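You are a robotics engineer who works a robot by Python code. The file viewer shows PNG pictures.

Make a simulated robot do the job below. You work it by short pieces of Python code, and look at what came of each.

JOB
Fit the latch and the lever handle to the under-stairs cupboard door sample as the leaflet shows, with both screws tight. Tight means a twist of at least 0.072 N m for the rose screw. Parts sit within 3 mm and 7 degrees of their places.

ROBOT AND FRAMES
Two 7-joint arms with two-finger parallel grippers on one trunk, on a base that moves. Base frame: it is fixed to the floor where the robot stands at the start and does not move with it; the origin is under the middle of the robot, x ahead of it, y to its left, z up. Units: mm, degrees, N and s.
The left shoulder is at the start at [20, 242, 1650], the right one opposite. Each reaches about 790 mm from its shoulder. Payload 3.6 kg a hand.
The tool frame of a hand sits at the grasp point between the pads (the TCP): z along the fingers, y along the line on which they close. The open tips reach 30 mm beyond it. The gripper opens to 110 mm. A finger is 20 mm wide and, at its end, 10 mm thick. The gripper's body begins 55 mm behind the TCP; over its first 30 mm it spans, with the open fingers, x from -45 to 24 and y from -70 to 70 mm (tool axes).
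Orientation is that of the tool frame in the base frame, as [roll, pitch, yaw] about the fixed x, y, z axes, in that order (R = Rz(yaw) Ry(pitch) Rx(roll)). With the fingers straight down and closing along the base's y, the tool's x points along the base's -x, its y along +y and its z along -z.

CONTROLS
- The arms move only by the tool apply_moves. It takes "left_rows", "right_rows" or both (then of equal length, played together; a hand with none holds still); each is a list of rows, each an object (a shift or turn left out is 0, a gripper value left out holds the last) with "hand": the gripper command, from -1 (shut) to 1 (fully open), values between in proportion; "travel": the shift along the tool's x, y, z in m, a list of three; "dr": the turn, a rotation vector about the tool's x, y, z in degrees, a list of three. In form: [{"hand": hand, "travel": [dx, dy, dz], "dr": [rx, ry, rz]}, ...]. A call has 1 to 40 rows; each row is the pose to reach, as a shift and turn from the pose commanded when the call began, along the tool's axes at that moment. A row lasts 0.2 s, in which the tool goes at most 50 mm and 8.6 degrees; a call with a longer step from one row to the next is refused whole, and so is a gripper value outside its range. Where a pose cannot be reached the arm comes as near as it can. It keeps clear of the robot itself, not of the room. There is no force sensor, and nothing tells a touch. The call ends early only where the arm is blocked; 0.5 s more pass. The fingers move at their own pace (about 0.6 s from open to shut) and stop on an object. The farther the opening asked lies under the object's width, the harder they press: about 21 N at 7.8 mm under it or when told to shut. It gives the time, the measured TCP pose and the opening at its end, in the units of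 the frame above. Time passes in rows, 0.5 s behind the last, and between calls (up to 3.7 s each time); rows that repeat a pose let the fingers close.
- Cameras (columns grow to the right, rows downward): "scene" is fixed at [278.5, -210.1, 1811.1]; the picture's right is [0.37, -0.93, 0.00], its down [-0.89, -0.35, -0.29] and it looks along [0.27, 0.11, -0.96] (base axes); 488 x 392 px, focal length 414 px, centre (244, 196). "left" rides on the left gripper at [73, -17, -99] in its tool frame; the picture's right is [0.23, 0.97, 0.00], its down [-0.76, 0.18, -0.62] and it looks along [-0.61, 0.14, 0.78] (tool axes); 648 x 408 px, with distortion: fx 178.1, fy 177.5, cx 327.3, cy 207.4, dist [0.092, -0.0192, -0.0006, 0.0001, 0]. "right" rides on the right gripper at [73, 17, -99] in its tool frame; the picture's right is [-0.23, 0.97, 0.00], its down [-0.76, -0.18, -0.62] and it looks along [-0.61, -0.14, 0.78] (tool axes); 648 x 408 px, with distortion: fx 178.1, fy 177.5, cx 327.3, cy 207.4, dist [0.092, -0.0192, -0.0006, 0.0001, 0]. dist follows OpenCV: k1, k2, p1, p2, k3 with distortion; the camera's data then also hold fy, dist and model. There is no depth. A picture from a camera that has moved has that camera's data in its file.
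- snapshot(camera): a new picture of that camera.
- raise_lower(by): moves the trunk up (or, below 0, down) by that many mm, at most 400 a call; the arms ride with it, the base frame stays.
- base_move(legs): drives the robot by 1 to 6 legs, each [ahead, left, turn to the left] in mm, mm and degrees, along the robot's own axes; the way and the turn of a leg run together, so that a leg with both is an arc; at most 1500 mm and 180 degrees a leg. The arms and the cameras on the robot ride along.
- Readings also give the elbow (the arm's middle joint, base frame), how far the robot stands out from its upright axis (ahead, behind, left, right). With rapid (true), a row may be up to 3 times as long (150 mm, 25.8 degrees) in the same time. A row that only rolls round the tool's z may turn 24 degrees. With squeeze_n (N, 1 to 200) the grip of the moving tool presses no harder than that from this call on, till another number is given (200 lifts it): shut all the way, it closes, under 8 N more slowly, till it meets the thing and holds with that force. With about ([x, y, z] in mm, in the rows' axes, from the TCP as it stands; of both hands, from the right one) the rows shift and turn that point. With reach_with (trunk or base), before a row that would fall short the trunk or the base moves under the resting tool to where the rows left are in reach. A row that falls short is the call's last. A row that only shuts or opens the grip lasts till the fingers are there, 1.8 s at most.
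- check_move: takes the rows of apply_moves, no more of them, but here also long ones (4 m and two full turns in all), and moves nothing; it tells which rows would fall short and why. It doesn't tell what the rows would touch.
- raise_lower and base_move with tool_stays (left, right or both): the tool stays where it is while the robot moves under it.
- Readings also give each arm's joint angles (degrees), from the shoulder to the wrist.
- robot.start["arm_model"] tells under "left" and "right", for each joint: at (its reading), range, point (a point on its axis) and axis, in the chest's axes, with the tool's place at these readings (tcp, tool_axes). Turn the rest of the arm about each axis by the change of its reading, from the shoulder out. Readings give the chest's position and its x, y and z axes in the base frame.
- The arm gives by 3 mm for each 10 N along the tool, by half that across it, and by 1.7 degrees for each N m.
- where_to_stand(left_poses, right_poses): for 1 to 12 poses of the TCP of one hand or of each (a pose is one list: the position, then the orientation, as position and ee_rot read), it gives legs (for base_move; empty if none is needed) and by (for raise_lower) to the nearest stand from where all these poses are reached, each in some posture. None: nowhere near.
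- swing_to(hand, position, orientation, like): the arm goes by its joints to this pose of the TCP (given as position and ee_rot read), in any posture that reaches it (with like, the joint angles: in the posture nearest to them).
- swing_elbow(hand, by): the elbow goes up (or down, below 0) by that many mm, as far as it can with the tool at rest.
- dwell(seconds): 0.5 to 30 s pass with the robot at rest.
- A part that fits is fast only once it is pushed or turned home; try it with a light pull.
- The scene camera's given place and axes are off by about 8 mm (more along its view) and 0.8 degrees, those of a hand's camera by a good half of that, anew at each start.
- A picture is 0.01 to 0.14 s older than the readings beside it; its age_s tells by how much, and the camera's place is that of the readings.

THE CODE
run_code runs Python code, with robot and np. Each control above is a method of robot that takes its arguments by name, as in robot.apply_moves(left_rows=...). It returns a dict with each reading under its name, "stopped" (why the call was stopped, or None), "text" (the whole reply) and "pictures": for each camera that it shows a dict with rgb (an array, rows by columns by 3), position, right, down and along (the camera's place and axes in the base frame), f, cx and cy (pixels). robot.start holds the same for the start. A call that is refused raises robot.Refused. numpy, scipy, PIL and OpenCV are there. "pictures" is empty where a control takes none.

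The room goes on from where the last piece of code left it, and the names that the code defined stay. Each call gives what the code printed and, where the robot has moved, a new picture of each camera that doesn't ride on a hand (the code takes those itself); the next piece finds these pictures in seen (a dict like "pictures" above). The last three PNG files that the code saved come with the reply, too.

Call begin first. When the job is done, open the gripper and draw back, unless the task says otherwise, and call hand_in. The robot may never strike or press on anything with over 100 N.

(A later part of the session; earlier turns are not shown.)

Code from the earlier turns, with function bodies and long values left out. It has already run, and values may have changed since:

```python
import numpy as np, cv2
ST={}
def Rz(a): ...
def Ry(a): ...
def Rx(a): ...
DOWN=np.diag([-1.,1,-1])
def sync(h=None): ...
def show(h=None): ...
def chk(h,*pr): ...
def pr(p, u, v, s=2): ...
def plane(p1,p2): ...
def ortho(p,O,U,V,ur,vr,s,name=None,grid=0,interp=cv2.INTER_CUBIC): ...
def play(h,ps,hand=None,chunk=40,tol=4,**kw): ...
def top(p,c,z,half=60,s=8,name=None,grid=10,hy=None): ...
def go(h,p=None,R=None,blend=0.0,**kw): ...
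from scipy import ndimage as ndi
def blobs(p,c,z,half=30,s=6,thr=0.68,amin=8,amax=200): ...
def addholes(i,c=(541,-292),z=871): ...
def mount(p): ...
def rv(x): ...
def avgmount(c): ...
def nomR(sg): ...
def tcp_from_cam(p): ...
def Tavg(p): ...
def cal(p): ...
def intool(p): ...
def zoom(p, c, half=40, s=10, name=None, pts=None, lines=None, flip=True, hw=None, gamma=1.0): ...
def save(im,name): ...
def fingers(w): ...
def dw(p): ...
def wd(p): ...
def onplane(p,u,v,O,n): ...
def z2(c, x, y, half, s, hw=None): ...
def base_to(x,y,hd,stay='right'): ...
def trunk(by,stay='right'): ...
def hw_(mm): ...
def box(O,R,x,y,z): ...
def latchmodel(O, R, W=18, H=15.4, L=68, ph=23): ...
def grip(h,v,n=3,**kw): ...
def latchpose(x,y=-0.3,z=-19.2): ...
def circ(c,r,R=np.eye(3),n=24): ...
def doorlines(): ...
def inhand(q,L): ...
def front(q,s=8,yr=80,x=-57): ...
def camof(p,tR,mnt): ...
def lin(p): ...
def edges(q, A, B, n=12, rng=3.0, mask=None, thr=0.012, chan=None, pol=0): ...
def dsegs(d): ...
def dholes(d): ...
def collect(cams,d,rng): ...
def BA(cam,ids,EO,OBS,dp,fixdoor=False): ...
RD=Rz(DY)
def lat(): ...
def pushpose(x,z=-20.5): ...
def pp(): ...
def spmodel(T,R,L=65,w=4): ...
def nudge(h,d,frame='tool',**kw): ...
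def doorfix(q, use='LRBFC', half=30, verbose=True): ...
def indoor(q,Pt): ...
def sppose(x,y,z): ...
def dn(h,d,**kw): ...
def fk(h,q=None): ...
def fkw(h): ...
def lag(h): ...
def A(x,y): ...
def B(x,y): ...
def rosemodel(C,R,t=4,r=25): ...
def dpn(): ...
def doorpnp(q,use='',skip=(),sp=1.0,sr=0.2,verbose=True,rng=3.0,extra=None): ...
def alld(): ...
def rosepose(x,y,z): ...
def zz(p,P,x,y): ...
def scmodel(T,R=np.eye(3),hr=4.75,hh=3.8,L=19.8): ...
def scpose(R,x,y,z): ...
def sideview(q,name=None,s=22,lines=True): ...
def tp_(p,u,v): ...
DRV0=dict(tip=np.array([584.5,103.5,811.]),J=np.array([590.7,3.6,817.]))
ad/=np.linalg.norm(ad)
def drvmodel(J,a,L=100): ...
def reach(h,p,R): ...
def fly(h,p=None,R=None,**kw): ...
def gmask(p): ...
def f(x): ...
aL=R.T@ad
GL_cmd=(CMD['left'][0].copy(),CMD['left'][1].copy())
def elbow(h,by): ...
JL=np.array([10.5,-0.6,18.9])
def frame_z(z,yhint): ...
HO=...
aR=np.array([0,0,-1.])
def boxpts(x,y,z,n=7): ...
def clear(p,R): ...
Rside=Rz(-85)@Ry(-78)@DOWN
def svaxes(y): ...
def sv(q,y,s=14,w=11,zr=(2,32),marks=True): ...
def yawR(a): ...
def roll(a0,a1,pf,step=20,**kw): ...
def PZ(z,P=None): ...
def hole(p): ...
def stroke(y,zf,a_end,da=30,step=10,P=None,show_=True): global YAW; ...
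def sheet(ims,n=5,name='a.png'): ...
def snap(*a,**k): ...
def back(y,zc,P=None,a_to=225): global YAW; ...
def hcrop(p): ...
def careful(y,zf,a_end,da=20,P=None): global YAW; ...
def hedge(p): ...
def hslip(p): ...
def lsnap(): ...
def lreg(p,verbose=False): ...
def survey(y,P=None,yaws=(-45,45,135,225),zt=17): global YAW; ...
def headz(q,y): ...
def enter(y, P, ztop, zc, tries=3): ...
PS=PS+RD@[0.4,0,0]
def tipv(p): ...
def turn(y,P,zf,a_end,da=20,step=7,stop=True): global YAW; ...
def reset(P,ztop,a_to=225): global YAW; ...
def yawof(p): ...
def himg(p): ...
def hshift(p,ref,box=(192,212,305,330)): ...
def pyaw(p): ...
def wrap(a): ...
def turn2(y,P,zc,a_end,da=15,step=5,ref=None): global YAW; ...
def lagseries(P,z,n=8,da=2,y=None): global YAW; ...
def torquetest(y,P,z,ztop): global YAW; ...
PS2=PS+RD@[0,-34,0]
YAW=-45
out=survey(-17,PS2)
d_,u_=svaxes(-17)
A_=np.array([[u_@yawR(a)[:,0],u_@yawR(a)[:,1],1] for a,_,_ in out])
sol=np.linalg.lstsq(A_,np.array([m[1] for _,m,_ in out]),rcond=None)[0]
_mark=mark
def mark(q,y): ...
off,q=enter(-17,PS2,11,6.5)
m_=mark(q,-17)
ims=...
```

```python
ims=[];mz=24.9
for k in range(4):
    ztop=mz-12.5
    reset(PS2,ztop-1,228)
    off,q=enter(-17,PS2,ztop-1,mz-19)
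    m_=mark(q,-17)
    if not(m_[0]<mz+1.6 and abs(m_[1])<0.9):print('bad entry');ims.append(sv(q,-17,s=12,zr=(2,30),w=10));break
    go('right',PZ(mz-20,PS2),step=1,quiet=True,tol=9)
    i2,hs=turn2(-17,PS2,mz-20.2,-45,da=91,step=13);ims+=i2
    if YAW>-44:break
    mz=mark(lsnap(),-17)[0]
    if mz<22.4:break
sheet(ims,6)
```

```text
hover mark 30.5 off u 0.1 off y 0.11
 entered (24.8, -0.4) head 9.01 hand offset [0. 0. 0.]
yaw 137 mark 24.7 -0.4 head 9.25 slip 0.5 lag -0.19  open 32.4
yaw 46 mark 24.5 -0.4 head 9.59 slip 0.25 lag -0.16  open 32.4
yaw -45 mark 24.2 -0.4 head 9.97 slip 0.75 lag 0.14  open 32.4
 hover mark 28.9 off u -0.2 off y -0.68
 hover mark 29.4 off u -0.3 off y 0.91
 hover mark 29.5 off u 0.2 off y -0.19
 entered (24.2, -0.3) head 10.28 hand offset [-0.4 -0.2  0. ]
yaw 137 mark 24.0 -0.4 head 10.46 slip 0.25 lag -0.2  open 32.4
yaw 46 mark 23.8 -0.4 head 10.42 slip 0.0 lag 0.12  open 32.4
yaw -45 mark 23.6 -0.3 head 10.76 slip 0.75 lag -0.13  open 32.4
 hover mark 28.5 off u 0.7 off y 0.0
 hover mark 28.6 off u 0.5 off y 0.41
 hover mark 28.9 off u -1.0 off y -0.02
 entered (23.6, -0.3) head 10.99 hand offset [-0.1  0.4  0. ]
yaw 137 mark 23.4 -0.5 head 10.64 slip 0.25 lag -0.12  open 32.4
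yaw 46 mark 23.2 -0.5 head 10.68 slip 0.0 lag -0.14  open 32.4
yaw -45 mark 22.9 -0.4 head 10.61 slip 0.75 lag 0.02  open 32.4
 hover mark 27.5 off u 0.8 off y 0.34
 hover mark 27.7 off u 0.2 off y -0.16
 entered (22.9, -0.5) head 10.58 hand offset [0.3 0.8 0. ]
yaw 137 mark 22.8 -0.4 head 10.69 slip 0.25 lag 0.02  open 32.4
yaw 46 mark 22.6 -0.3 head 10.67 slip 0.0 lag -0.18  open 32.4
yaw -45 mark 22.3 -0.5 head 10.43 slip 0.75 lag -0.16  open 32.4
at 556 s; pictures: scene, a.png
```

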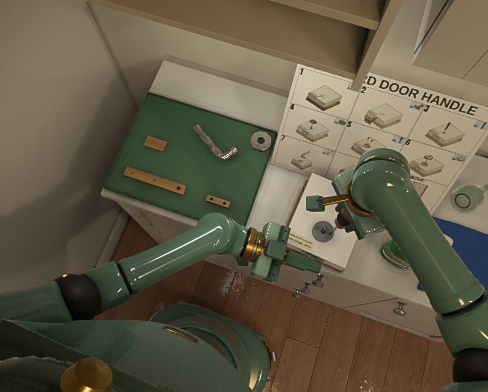

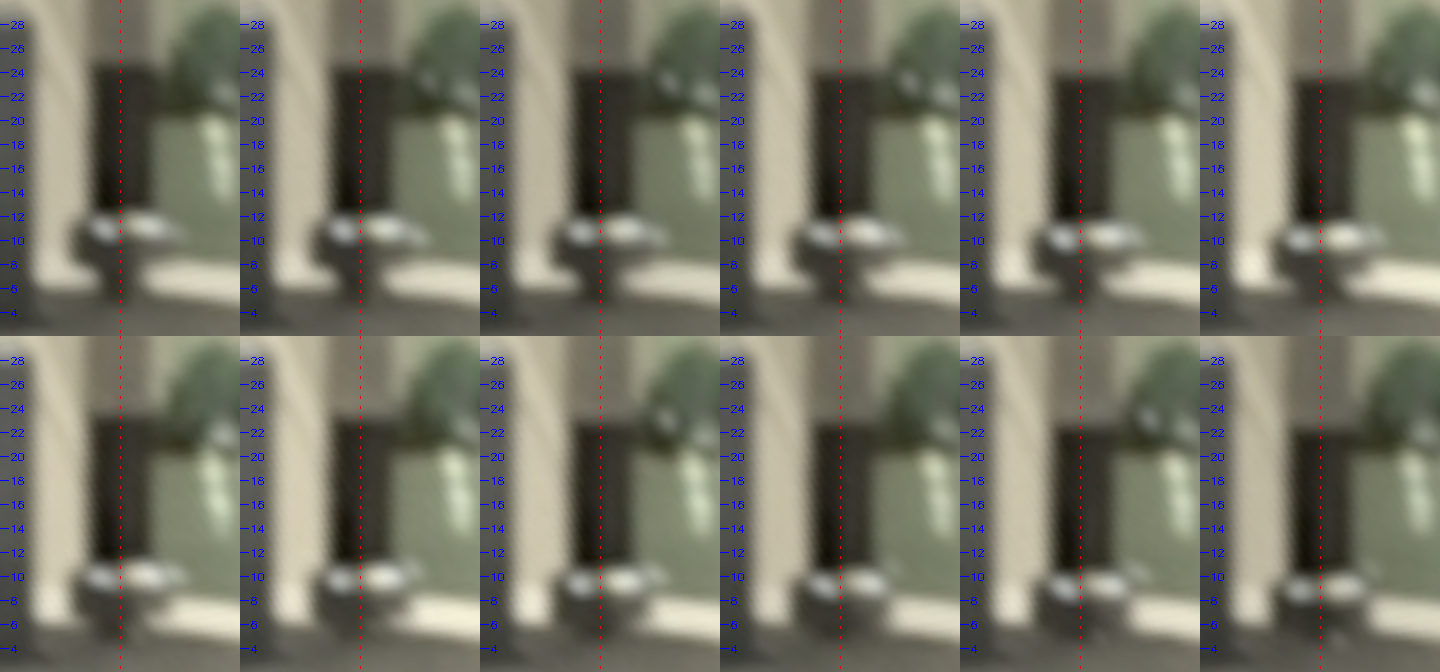

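```python
def nextstroke(mz,a_end,da,zc):
    ztop=mz-12.5
    reset(PS2,ztop-1,228)
    off,q=enter(-17,PS2,ztop-1,mz-19)
    m_=mark(q,-17)
    if not(m_[0]<mz+0.5 and abs(m_[1])<0.9):print('bad entry');return [sv(q,-17,s=12,zr=(2,30),w=10)]
    go('right',PZ(zc,PS2),step=1,quiet=True,tol=9)
    return turn2(-17,PS2,zc,a_end,da=da,step=7.6)[0]
ims=nextstroke(22.3,-45,30.4,1.6);sheet(ims,5)
```

```text
hover mark 27.3 off u 0.1 off y 0.02
 entered (22.4, -0.4) head 10.44 hand offset [0. 0. 0.]
yaw 197.6 mark 22.4 -0.5 head 10.49 slip 0.0 lag -0.15  open 32.4
yaw 167.2 mark 22.2 0.1 head 11.07 slip 0.0 lag 0.03  open 32.4
yaw 136.79999999999998 mark 22.2 -0.4 head 10.22 slip 0.25 lag -0.08  open 32.7
yaw 106.39999999999998 mark 22.2 -0.3 head 10.59 slip 0.25 lag -0.21  open 32.7
yaw 75.99999999999997 mark 22.0 0.3 head 11.25 slip 0.25 lag 0.03  open 32.7
yaw 45.59999999999997 mark 22.0 -0.4 head 10.11 slip 0.0 lag -0.19  open 32.7
yaw 15.199999999999974 mark 21.9 -0.3 head 10.6 slip 0.0 lag 0.15  open 32.7
yaw -15.200000000000024 mark 21.8 0.2 head 10.6 slip 0.0 lag -0.16  open 32.7
yaw -45 mark 21.8 -0.4 head 10.05 slip 1.0 lag 0.2  open 32.7
at 575 s; pictures: scene, a.png
```

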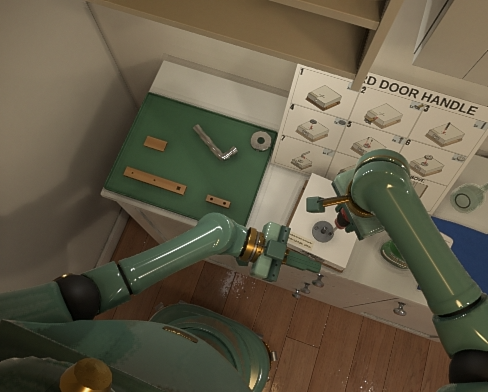

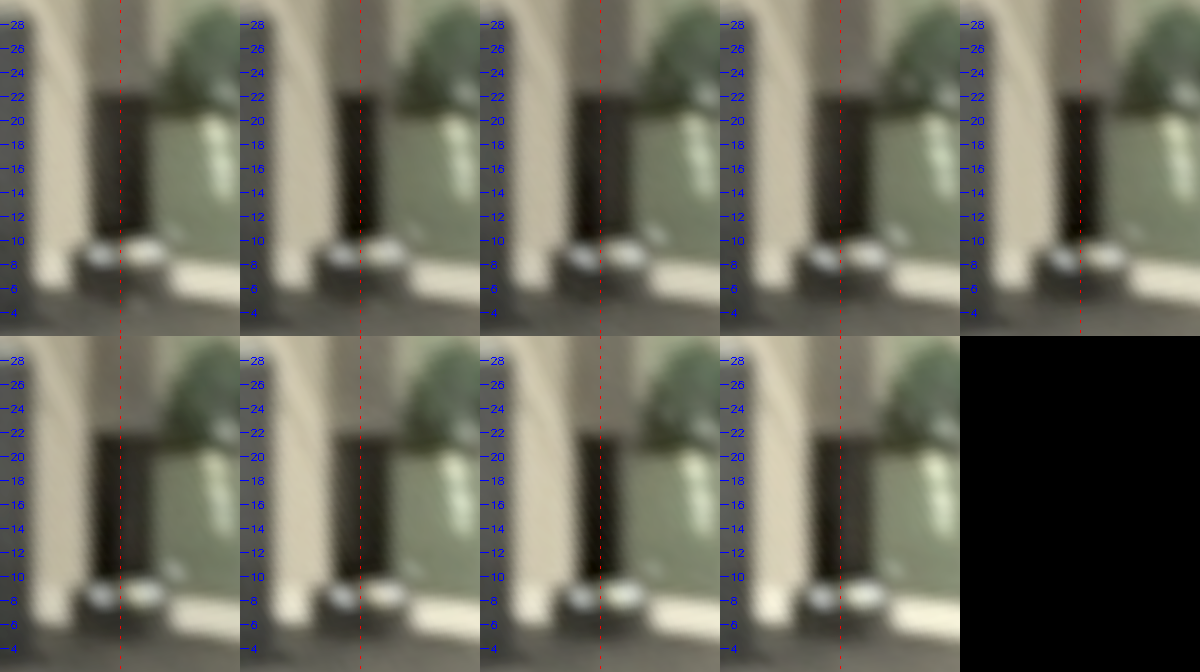

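```python
ims=nextstroke(21.8,78,15,1.0);sheet(ims,5)
```

```text
hover mark 26.3 off u -0.3 off y -0.22
 entered (21.8, -0.5) head 10.02 hand offset [0. 0. 0.]
yaw 213 mark 21.8 -0.4 head 10.27 slip 0.0 lag 0.27  open 32.7
yaw 198 mark 21.8 -0.4 head 10.2 slip 0.0 lag 0.0  open 32.7
yaw 183 mark 21.7 0.0 head 10.49 slip 0.0 lag -0.18  open 32.7
yaw 168 mark 21.7 0.2 head 10.72 slip 0.0 lag 0.07  open 32.7
yaw 153 mark 21.7 -0.2 head 10.77 slip 0.25 lag 0.03  open 32.7
yaw 138 mark 21.7 -0.4 head 10.16 slip 0.5 lag -0.16  open 32.7
yaw 123 mark 21.6 -0.3 head 10.1 slip 0.25 lag 0.47  open 32.7
yaw 108 mark 21.6 -0.4 head 10.3 slip 0.25 lag -0.01  open 32.7
yaw 93 mark 21.5 0.2 head 10.75 slip 0.25 lag -0.16  open 32.7
yaw 78 mark 21.5 0.3 head 10.95 slip 0.25 lag 0.11  open 32.7
at 591 s; pictures: scene, a.png
```

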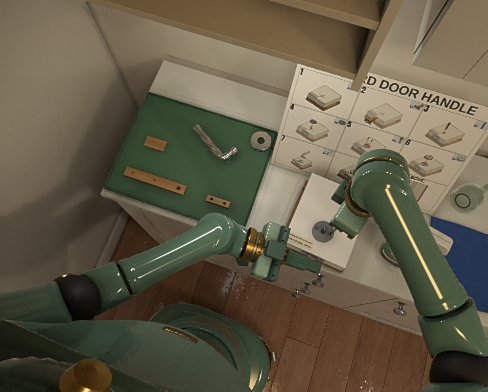

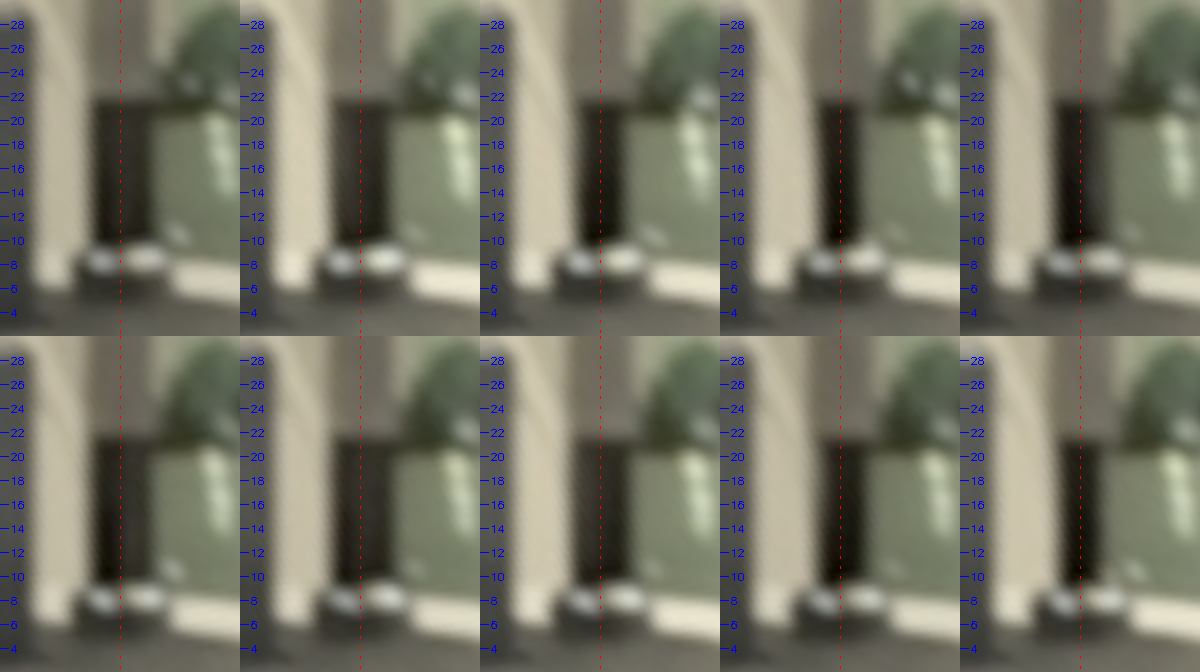

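```python
ims,hs=turn2(-17,PS2,0.8,-12,da=15,step=5);sheet(ims,6)
```

```text
yaw 63 mark 21.4 0.0 head 10.42 slip 0.0 lag -0.12  open 32.7
yaw 48 mark 21.4 -0.3 head 10.02 slip -0.25 lag 0.17  open 32.7
yaw 33 mark 21.4 -0.2 head 10.21 slip -0.25 lag 0.07  open 32.7
yaw 18 mark 21.4 -0.2 head 10.02 slip -0.5 lag -0.32  open 32.7
yaw 3 mark 21.4 0.3 head 10.65 slip -0.5 lag 0.08  open 32.7
yaw -12 mark 21.3 0.3 head 10.71 slip 0.0 lag 0.05  open 32.7
at 597 s; pictures: scene, a.png
```

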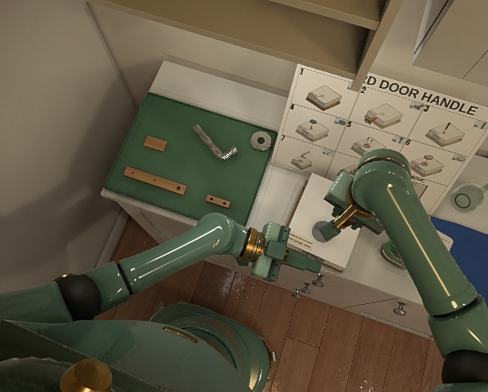

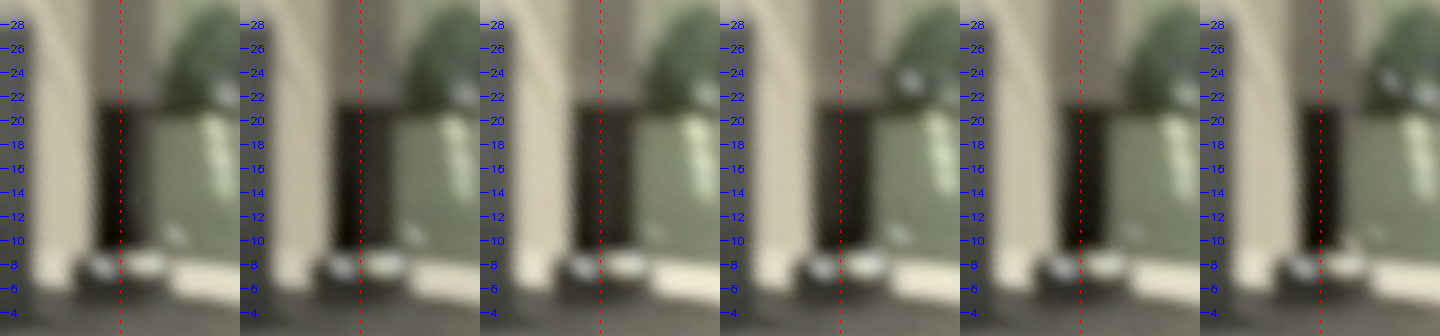

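```python
ims,hs=turn2(-17,PS2,0.8,-45,da=11,step=5.5)
ims+=nextstroke(21.4,198,15,0.8);sheet(ims,6)
torquetest(-17,PS2,0.8,8.6)
```

```text
yaw -23 mark 21.3 0.0 head 10.49 slip -0.25 lag 0.25  open 32.7
yaw -34 mark 21.3 -0.2 head 10.08 slip 0.25 lag 0.23  open 32.7
yaw -45 mark 21.3 -0.4 head 9.78 slip 0.75 lag -0.01  open 32.7
 hover mark 27.1 off u 0.2 off y 0.13
 entered (21.3, -0.4) head 9.82 hand offset [0. 0. 0.]
yaw 213 mark 21.3 -0.4 head 10.07 slip 0.0 lag 0.41  open 32.7
yaw 198 mark 21.4 -0.4 head 10.04 slip 0.0 lag 0.02  open 32.7
pnp [ 0.56  0.16 -0.08  0.51  0.26  0.32  0.17  0.08] 0.247 reading [0.44 0.22 0.06 0.37 0.27 0.43 0.25 0.15] 0.275 slip 1.5 (21.4, 0.2)
pnp [-0.1  -0.28 -0.24 -0.33 -0.16 -0.18  0.4  -0.41] -0.161 reading [-0.01 -0.11 -0.06 -0.23 -0.09  0.02 -0.07 -0.24] -0.099 slip 1.5 
twist N m: camera 0.24 +- 0.068 readings 0.22
at 621 s; pictures: scene, a.png
```

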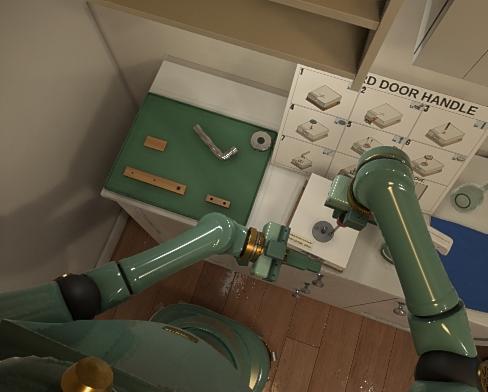

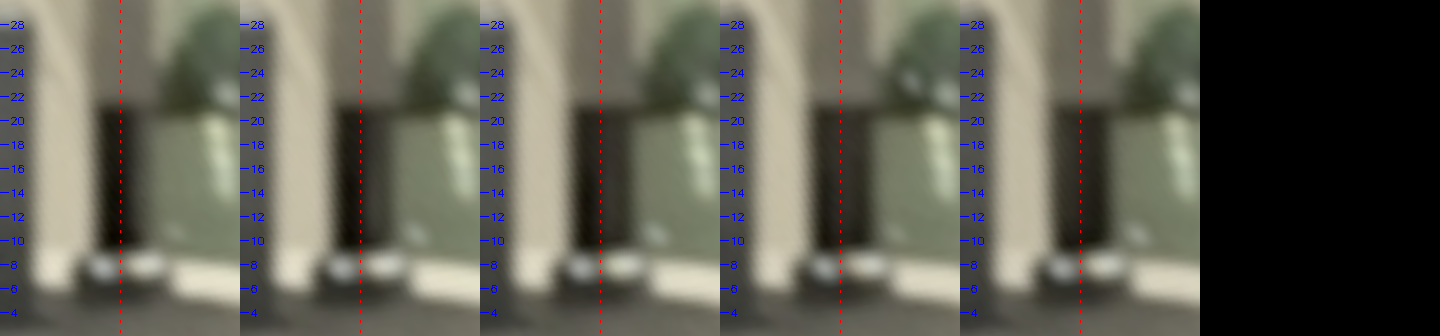

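```python
print(YAW)
roll(YAW,YAW+3,lambda a:PZ(12.6,PS2),step=3);YAW+=3
TY=0.0
go('right',PZ(9.5,PS2),step=2,quiet=True);q=lsnap();print(mark(q,-17),indoor(doorpnp(cal(snap('right')),verbose=False),np.array([0,0,169.])).round(2))
go('right',PZ(2.4,PS2),step=1.2,quiet=True,tol=9);m_=mark(lsnap(),-17);print(m_)
if m_[0]<21.9:
    go('right',PZ(0.8,PS2),step=1,quiet=True,tol=9)
    ims,hs=turn2(-17,PS2,0.8,167,da=9,step=4.5);sheet(ims,4)
    torquetest(-17,PS2,0.8,8.6)
```

```text
182
(27.2, 0.2) [ -0.28 -16.57  10.96]
(21.3, 0.0)
yaw 176 mark 21.4 0.4 head 10.27 slip 0.0 lag 0.2  open 32.7
yaw 167 mark 21.3 0.2 head 10.26 slip 0.25 lag 0.16  open 32.7
pnp [0.19 0.23 0.43 0.22 0.22 0.1  0.19 0.63] 0.276 reading [0.39 0.39 0.44 0.32 0.24 0.28 0.33 0.69] 0.386 slip 2.0 (21.3, -0.2)
pnp [-0.14 -0.15 -0.05 -0.02 -0.09 -0.11 -0.04 -0.43] -0.129 reading [ 0.04 -0.01  0.08  0.06  0.03  0.01 -0.02 -0.2 ] -0.002 slip 1.75 
twist N m: camera 0.239 +- 0.045 readings 0.228
at 639 s; pictures: scene, a.png
```

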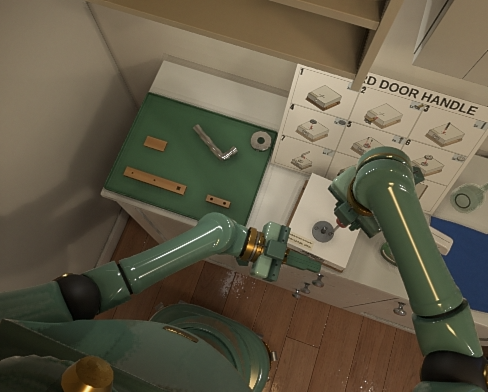

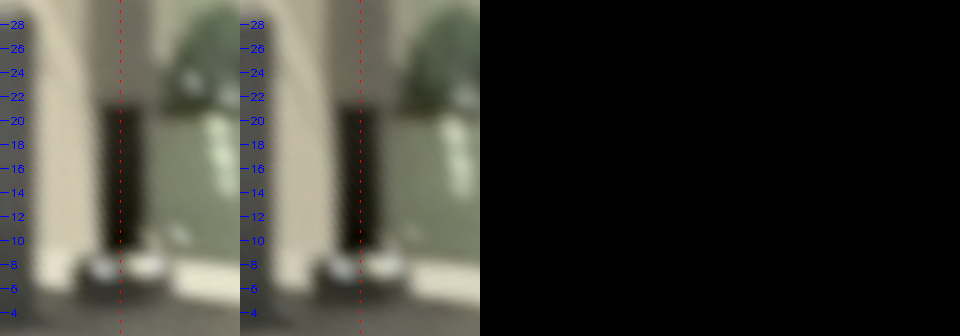

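```python
go('right',PZ(48,PS2),step=10,quiet=True)
roll(YAW,90,lambda a:PZ(48,PS2),step=20);YAW=90
q=lsnap();sheet([sv(q,17,s=16,zr=(0,18),w=12),sv(q,-17,s=16,zr=(0,18),w=12)],2)
fly('left',[425,-120,975],Rside)
fly('left',[460,20,1060],Rside,hand=hw_(70))
fly('right',[535,-200,1075],Rz(90)@Ry(-20)@DOWN)
base_to(105,-60,0,'both')
trunk(-70,'both')
Lh=HO['L'][0]+HO['L'][1]@np.array([-20,0,-70.])
fly('left',Lh,HO['L'][1]);show('left');print(ST['stands out'])
fly('right',[535,-150,1050],Rz(90)@Ry(-45)@DOWN)
fly('right',HO['R'][0],HO['R'][1],step=15)
pl=cal(snap('left'));qr=cal(snap('right'))
JR=np.array([0,0,66.])
zoom(pl,(327,130),125,4,'b.png',hw=130,gamma=.7,lines=inhand(qr,drvmodel(JR,aR)));
```

```text
left at [ 424.3 -117.7  977.2] err [-0.7  2.3  2.2] rot err [ 0.  -0.1  0.2] open 0.0 q [5.1, 19.3, -34.4, 93.2, 112.1, -59.5, -70.8]
left at [ 459.7   18.7 1060. ] err [-0.3 -1.3  0. ] rot err [ 0.3 -0.   0.4] open 70.0 q [7.7, 38.9, -23.9, 102.4, 132.2, -69.6, -62.9]
right at [ 534.1 -200.3 1075.7] err [-0.9 -0.3  0.7] rot err [ 0.  -0.1  0.1] open 32.4 q [47.9, 26.1, -50.4, 98.9, 101.2, -113.0, 1.4]
base None [103.4, -61.7, 0.2] [486.0, 289.0, 483.0, 477.0] chest [117.2, -61.7, 1369.3]
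left [460.1, 18.6, 1059.5] [-180.0, 77.7, 95.1] open 70.0 q [8.5, 34.3, -28.7, 105.9, 122.7, -64.1, -59.2] elb [191.6, 343.2, 1108.4]
right [534.1, -200.2, 1075.8] [179.8, 20.2, -90.3] open 32.4 q [44.0, 34.4, -46.2, 104.4, 104.5, -112.8, -1.4] elb [332.0, -458.1, 1180.5]
trunk None [128.6, -61.7, 1300.1] [485.0, 289.0, 509.0, 491.0]
left [460.4, 18.7, 1060.7] [179.9, 77.7, 94.9] open 70.0 q [12.9, 40.0, -27.9, 118.6, 119.4, -60.5, -45.9] elb [212.5, 369.3, 1057.6]
right [533.6, -200.5, 1075.8] [179.9, 20.2, -90.3] open 32.4 q [54.9, 37.7, -47.9, 110.7, 116.5, -118.5, 9.8] elb [364.0, -478.2, 1150.6]
left at [ 537.2   18.  1058.7] err [ 1.6  0.1 -0.3] rot err [0.3 0.1 0. ] open 70.0 q [40.0, 38.0, -42.2, 105.1, 115.5, -77.3, -27.6]
left [537.2, 18.0, 1058.7] [-179.9, 56.7, 90.1] open 70.0 q [40.0, 38.0, -42.2, 105.1, 115.5, -77.3, -27.6] elb [316.6, 357.8, 1104.0]
[490.0, 289.0, 496.0, 492.0]
right at [ 535.8 -149.1 1049.5] err [ 0.8  0.9 -0.5] rot err [ 0.1 -0.2  0.1] open 32.4 q [37.0, 30.9, -33.6, 107.1, 109.1, -98.9, -12.8]
right at [ 536.4  -91.6 1024. ] err [ 0.6  1.4 -0.1] rot err [-0.2 -0.1  0.1] open 32.4 q [31.5, 21.4, -32.3, 102.2, 102.4, -91.6, -21.1]
at 654 s; pictures: scene, a.png, b.png
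```

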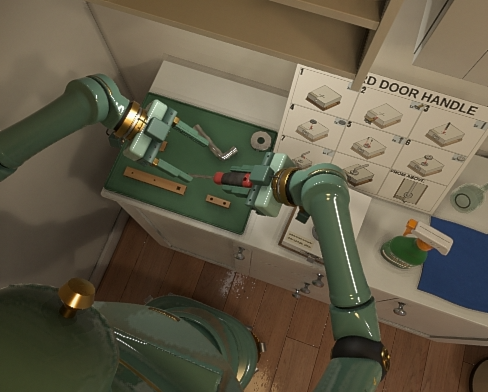

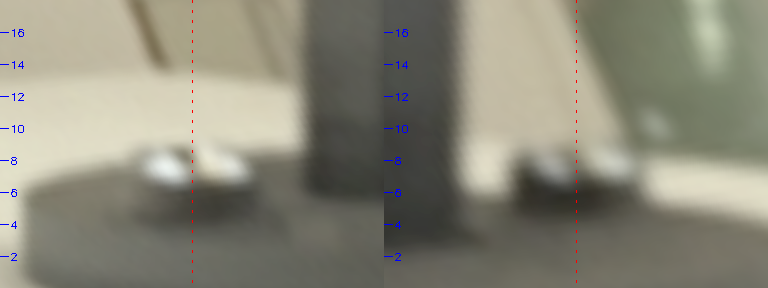

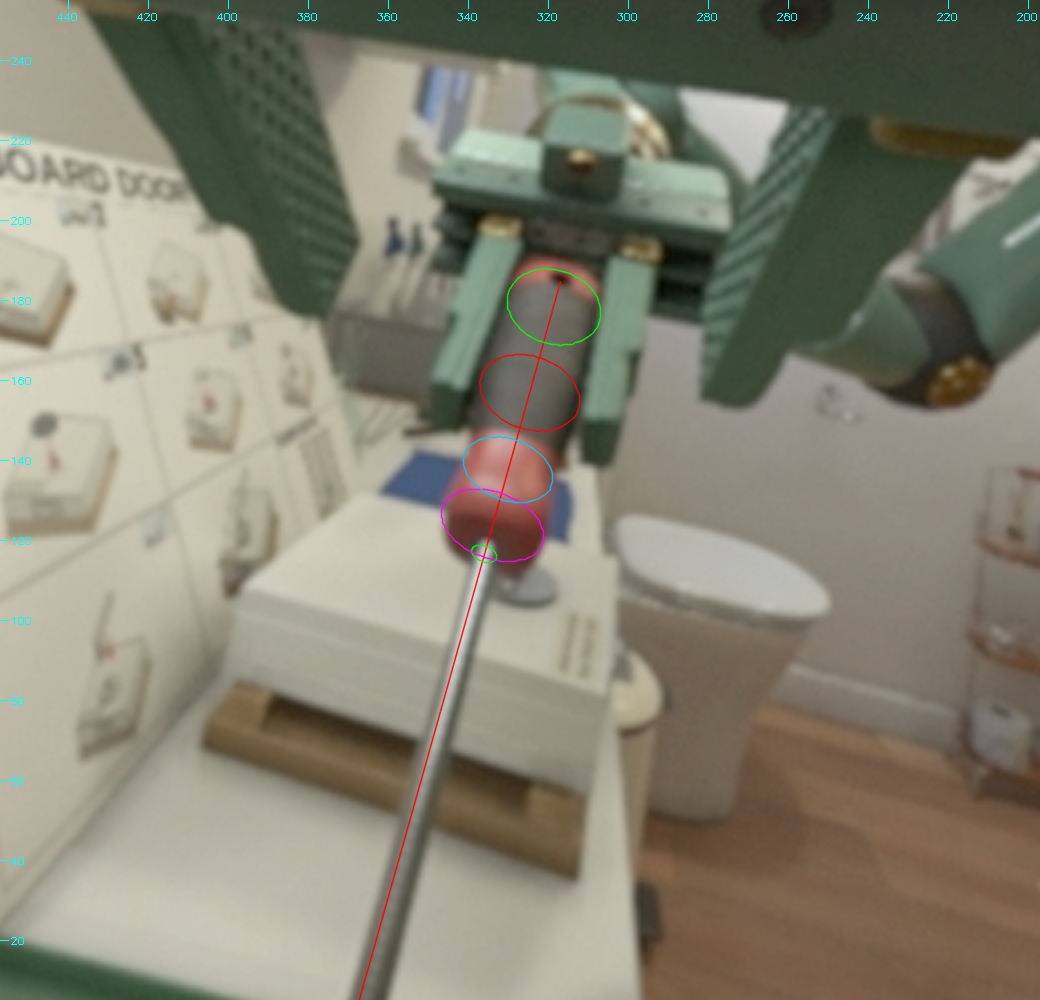

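```python
elbow('left',-110)
pl=cal(snap('left'))
print(ST['robot x, y, heading'])
fly('left',HO['L'][0]+HO['L'][1]@np.array([0,0,-25.]),HO['L'][1],step=15,hand=hw_(45))
fly('left',HO['L'][0]+HO['R'][1]@np.array([0,0,-1.3]),HO['L'][1],step=8)
q=snap('left')
save(np.hstack([zoom(intool(i),(335,170),70,5,hw=60,gamma=.7,lines=drvmodel(JL,aL)) for i in(119,q['id'])]),'a.png')
```

```text
left [536.1, 18.7, 1058.3] [-179.8, 57.2, 90.0] open 70.0 q [24.7, 1.0, -1.5, 105.2, 115.1, -137.0, -6.1] elb [287.5, 184.9, 1016.0]
None [488.0, 289.0, 300.0, 414.0]
[103.4, -61.8, 0.2]
left at [ 534.3   -9.4 1017.6] err [-1.3 -0.5 -0.1] rot err [-0.2  0.1 -0.2] open 44.7 q [21.1, -5.7, -0.5, 101.0, 104.3, -134.0, -16.4]
left at [ 536.8  -30.1 1004.1] err [ 1.2  0.8 -0.8] rot err [ 0.2 -0.4  0.5] open 44.7 q [20.1, -8.7, -1.6, 99.2, 97.4, -129.8, -21.4]
at 658 s; pictures: scene, a.png
```

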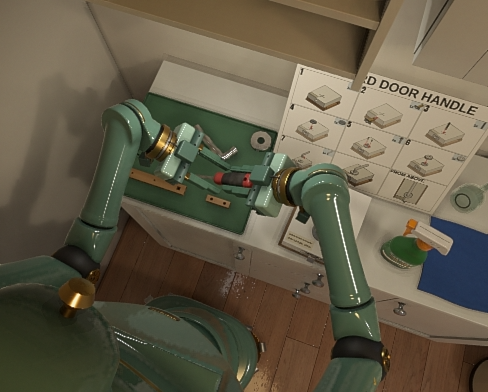

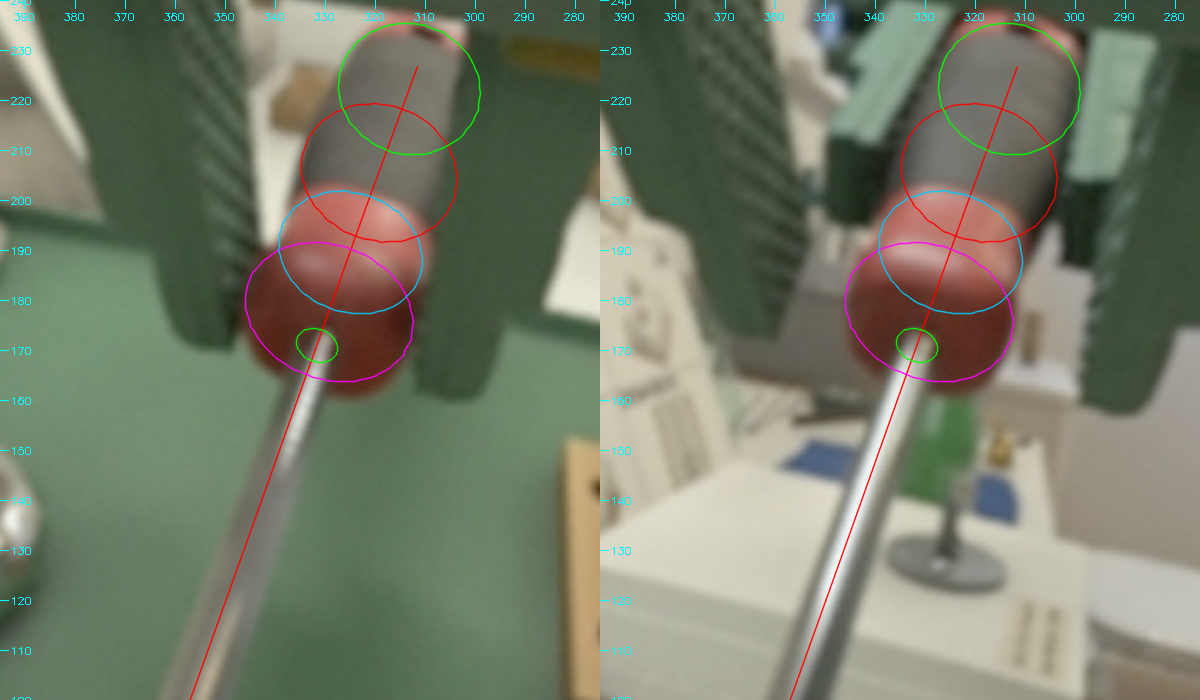

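```python
grip('left',-1,n=4)
grip('right',hw_(60))
nudge('right',[0,0,-90],step=15)
fly('right',[520,-260,1050],Rz(45)@Ry(-40)@DOWN)
q1=snap('left')
fly('left',[562,-13,963],Rx(-16)@Rz(-89)@Ry(-25)@DOWN)
fly('left',GL_cmd[0]+[0,0,40],GL_cmd[1]);show('left')
fly('left',GL_cmd[0]+[0,0,8],step=10)
q2=snap('left')
go('left',GL_cmd[0]+[0,0,1.0],step=2)
q3=snap('left')
save(np.hstack([zoom(intool(q['id']),(335,150),90,3.6,hw=60,gamma=.7,lines=drvmodel(JL,aL)) for q in(q1,q2,q3)]),'a.png')
```

```text
opening 25.8
opening 60.7
right at [ 536.  -165.8 1077.7] err [ 0.4 -0.1  0.6] rot err [-0.2 -0.2  0.1] open 60.7 q [34.4, 32.9, -27.0, 107.9, 116.7, -96.6, -17.4]
right at [ 521.4 -259.2 1051.2] err [1.4 0.8 1.2] rot err [ 0.4  0.1 -0.1] open 60.7 q [17.4, 45.9, -19.3, 130.4, 81.1, -90.0, 27.3]
left at [563.2 -12.3 962.5] err [ 1.2  0.7 -0.5] rot err [ 0.5 -0.1  0.2] open 25.8 q [24.9, -6.5, -6.1, 91.7, 84.2, -129.7, -22.2]
left at [591.7   1.7 876. ] err [ 1.8  0.3 -1. ] rot err [-0.2 -0.  -0.2] open 25.8 q [28.4, -5.5, -11.6, 74.9, 60.8, -112.7, -34.1]
left [591.7, 1.7, 876.0] [180.0, 25.2, 93.5] open 25.8 q [28.4, -5.5, -11.6, 74.9, 60.8, -112.7, -34.1] elb [302.3, 146.4, 1025.4]
left at [589.6   1.  845.5] err [-0.3 -0.4  0.5] rot err [-0.1 -0.1 -0. ] open 25.8 q [28.3, -4.8, -12.8, 69.3, 57.8, -104.7, -39.7]
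left at [589.6   0.6 838. ] err [-0.3 -0.8 -0. ] rot err [ 0.  -0.   0.1] open 25.8 q [28.4, -4.6, -13.1, 67.7, 57.2, -102.8, -41.0]
at 668 s; pictures: scene, a.png
```

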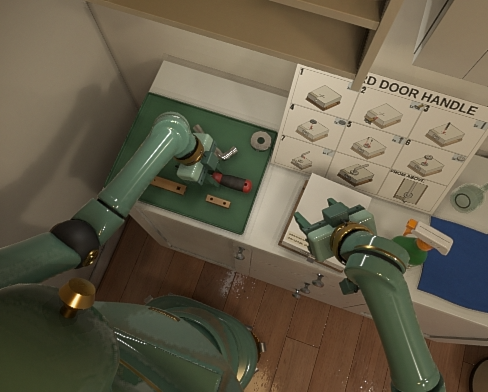

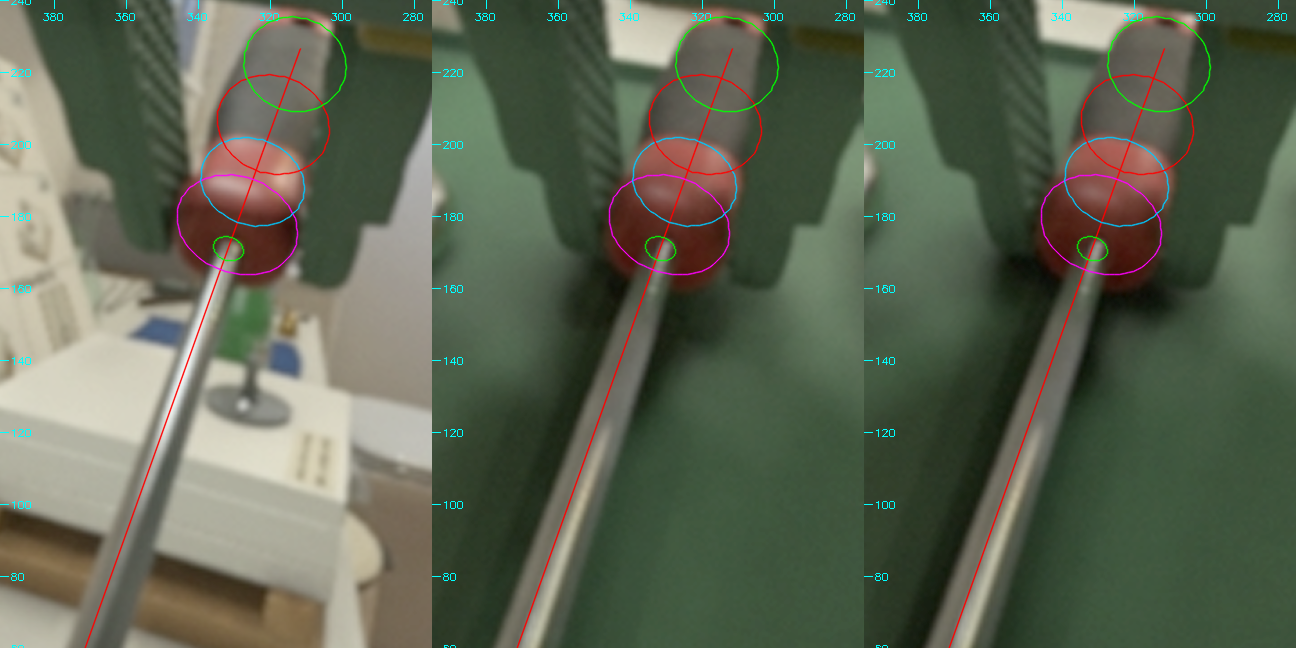

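```python
nudge('left',[0,0,-0.8],'w',quiet=True)
grip('left',hw_(32),n=6)
grip('left',hw_(48),n=6)
nudge('left',[0,0,60],'w',step=12)
q=cal(snap('left'));zoom(q,(327,150),90,4,'a.png',hw=110,gamma=.7,lines=drvmodel(DRV0['J'],ad))
def lfly(p,R,**kw):
    fly('left',p,R,**kw);y=ST['left_elbow'][1];print('elbow',ST['left_elbow'],ST['stands out'])
    if y-ST['robot x, y, heading'][1]>275:elbow('left',-80)
lfly([540,60,930],Rz(-60)@Ry(-22)@DOWN)
lfly([480,120,930],Rz(-30)@Ry(-20)@DOWN)
lfly([390,165,880],Ry(-12)@DOWN,hand=hw_(30))
lfly([300,175,820],Ry(-10)@DOWN)
```

```text
opening 32.1
opening 48.1
left at [589.6   0.9 899.2] err [-0.3 -0.5  2. ] rot err [ 0.1  0.  -0.1] open 48.1 q [28.6, -6.7, -10.2, 78.7, 62.8, -119.2, -30.0]
left at [539.3  59.5 929.9] err [-0.7 -0.5 -0.1] rot err [-0.1  0.2  0.1] open 48.1 q [15.0, -5.5, -6.4, 106.1, 61.4, -130.9, -0.5]
elbow [235.5, 147.4, 1001.1] [485.0, 289.0, 299.0, 537.0]
left at [479.7 119.7 930.6] err [-0.3 -0.3  0.6] rot err [ 0.1 -0.3 -0.1] open 48.1 q [0.8, -4.2, -3.4, 123.8, 51.4, -129.3, 20.6]
elbow [158.7, 153.1, 985.4] [462.0, 289.0, 299.0, 536.0]
left at [388.7 164.2 880.6] err [-1.3 -0.8  0.6] rot err [0.1 0.2 0.2] open 29.9 q [-16.1, -2.5, -2.2, 130.0, 38.5, -121.6, 41.9]
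elbow [68.6, 166.0, 994.6] [462.0, 289.0, 297.0, 537.0]
left at [298.4 175.4 818.8] err [-1.6  0.4 -1.2] rot err [-0.1 -0.1  0.2] open 29.9 q [-34.0, 6.1, -4.7, 128.6, 29.9, -96.5, 36.8]
elbow [-21.8, 209.6, 1034.4] [462.0, 289.0, 324.0, 536.0]
at 679 s; pictures: scene, a.png
```

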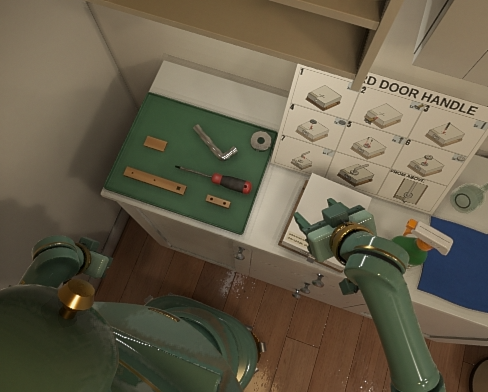

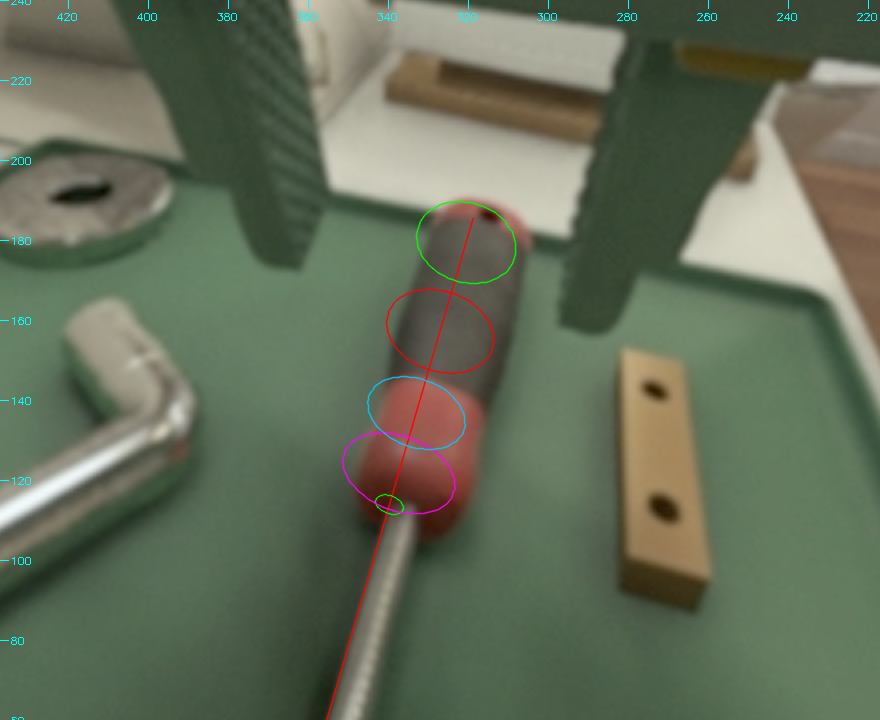

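```python
fly('right',[560,-140,990],Rz(10)@Ry(-20)@DOWN,hand=hw_(80))
fly('right',[600,-40,960],Rz(0)@Ry(-20)@DOWN)
base_to(160,-10,20)
trunk(-40)
fly('right',[670,-20,900],Rz(-10)@Ry(-20)@DOWN);show('right')
p1=cal(snap('right','a.png',rot=180))
fly('right',[700,0,905],Rz(-65)@Ry(-20)@DOWN);show('right')
p2=cal(snap('right','b.png',rot=180))
save(np.hstack([top(p,[725,-75],814,55,6) for p in(p1,p2)]),'c.png')
```

```text
right at [ 558.9 -139.7  987.9] err [-1.1  0.3 -2.1] rot err [-0.2 -0.2  0.1] open 80.4 q [37.5, 15.2, -46.1, 108.1, 70.3, -130.1, 88.7]
right at [599.8 -40.2 960. ] err [-0.2 -0.2  0. ] rot err [0.1 0.2 0. ] open 80.4 q [44.6, -2.4, -52.3, 81.5, 55.3, -118.6, 92.6]
base None [158.0, -9.3, 20.0] [437.0, 309.0, 323.0, 412.0] chest [182.1, -1.1, 1298.8]
left [262.4, 277.8, 819.8] [-179.9, 9.9, -160.0] open 29.9 q [-33.9, 6.0, -4.7, 128.5, 30.0, -96.6, 36.8] elb [-50.0, 205.1, 1034.4]
right [599.3, -39.8, 960.9] [179.6, 20.1, 180.0] open 80.4 q [20.2, 21.5, -34.5, 121.0, 67.0, -141.9, 114.5] elb [419.5, -278.9, 1019.2]
trunk None [190.2, 1.4, 1258.5] [437.0, 309.0, 296.0, 410.0]
left [262.4, 280.2, 780.5] [-179.9, 10.0, -160.0] open 29.9 q [-34.7, -1.0, -0.6, 129.4, 27.8, -95.3, 28.5] elb [-37.8, 167.8, 999.8]
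right [598.8, -39.8, 960.9] [179.6, 20.0, 180.0] open 80.4 q [24.9, 21.1, -33.5, 126.6, 89.1, -164.5, 135.0] elb [440.3, -268.3, 985.1]
right at [670.6 -19.7 899.4] err [ 0.6  0.3 -0.6] rot err [-0.2  0.2 -0. ] open 80.4 q [31.3, 19.4, -37.1, 103.2, 61.0, -131.4, 114.3]
right [670.6, -19.7, 899.4] [-179.7, 19.8, 170.1] open 80.4 q [31.3, 19.4, -37.1, 103.2, 61.0, -131.4, 114.3] elb [467.7, -249.9, 998.7]
right at [700.8   0.5 904.5] err [ 0.8  0.5 -0.5] rot err [-0.   0.3 -0.2] open 80.4 q [36.6, -8.8, -13.1, 78.2, 39.6, -149.5, 154.2]
right [700.8, 0.5, 904.5] [-179.7, 19.9, 114.9] open 80.4 q [36.6, -8.8, -13.1, 78.2, 39.6, -149.5, 154.2] elb [444.1, -102.6, 1005.1]
at 690 s; pictures: scene, a.png, b.png, c.png
```

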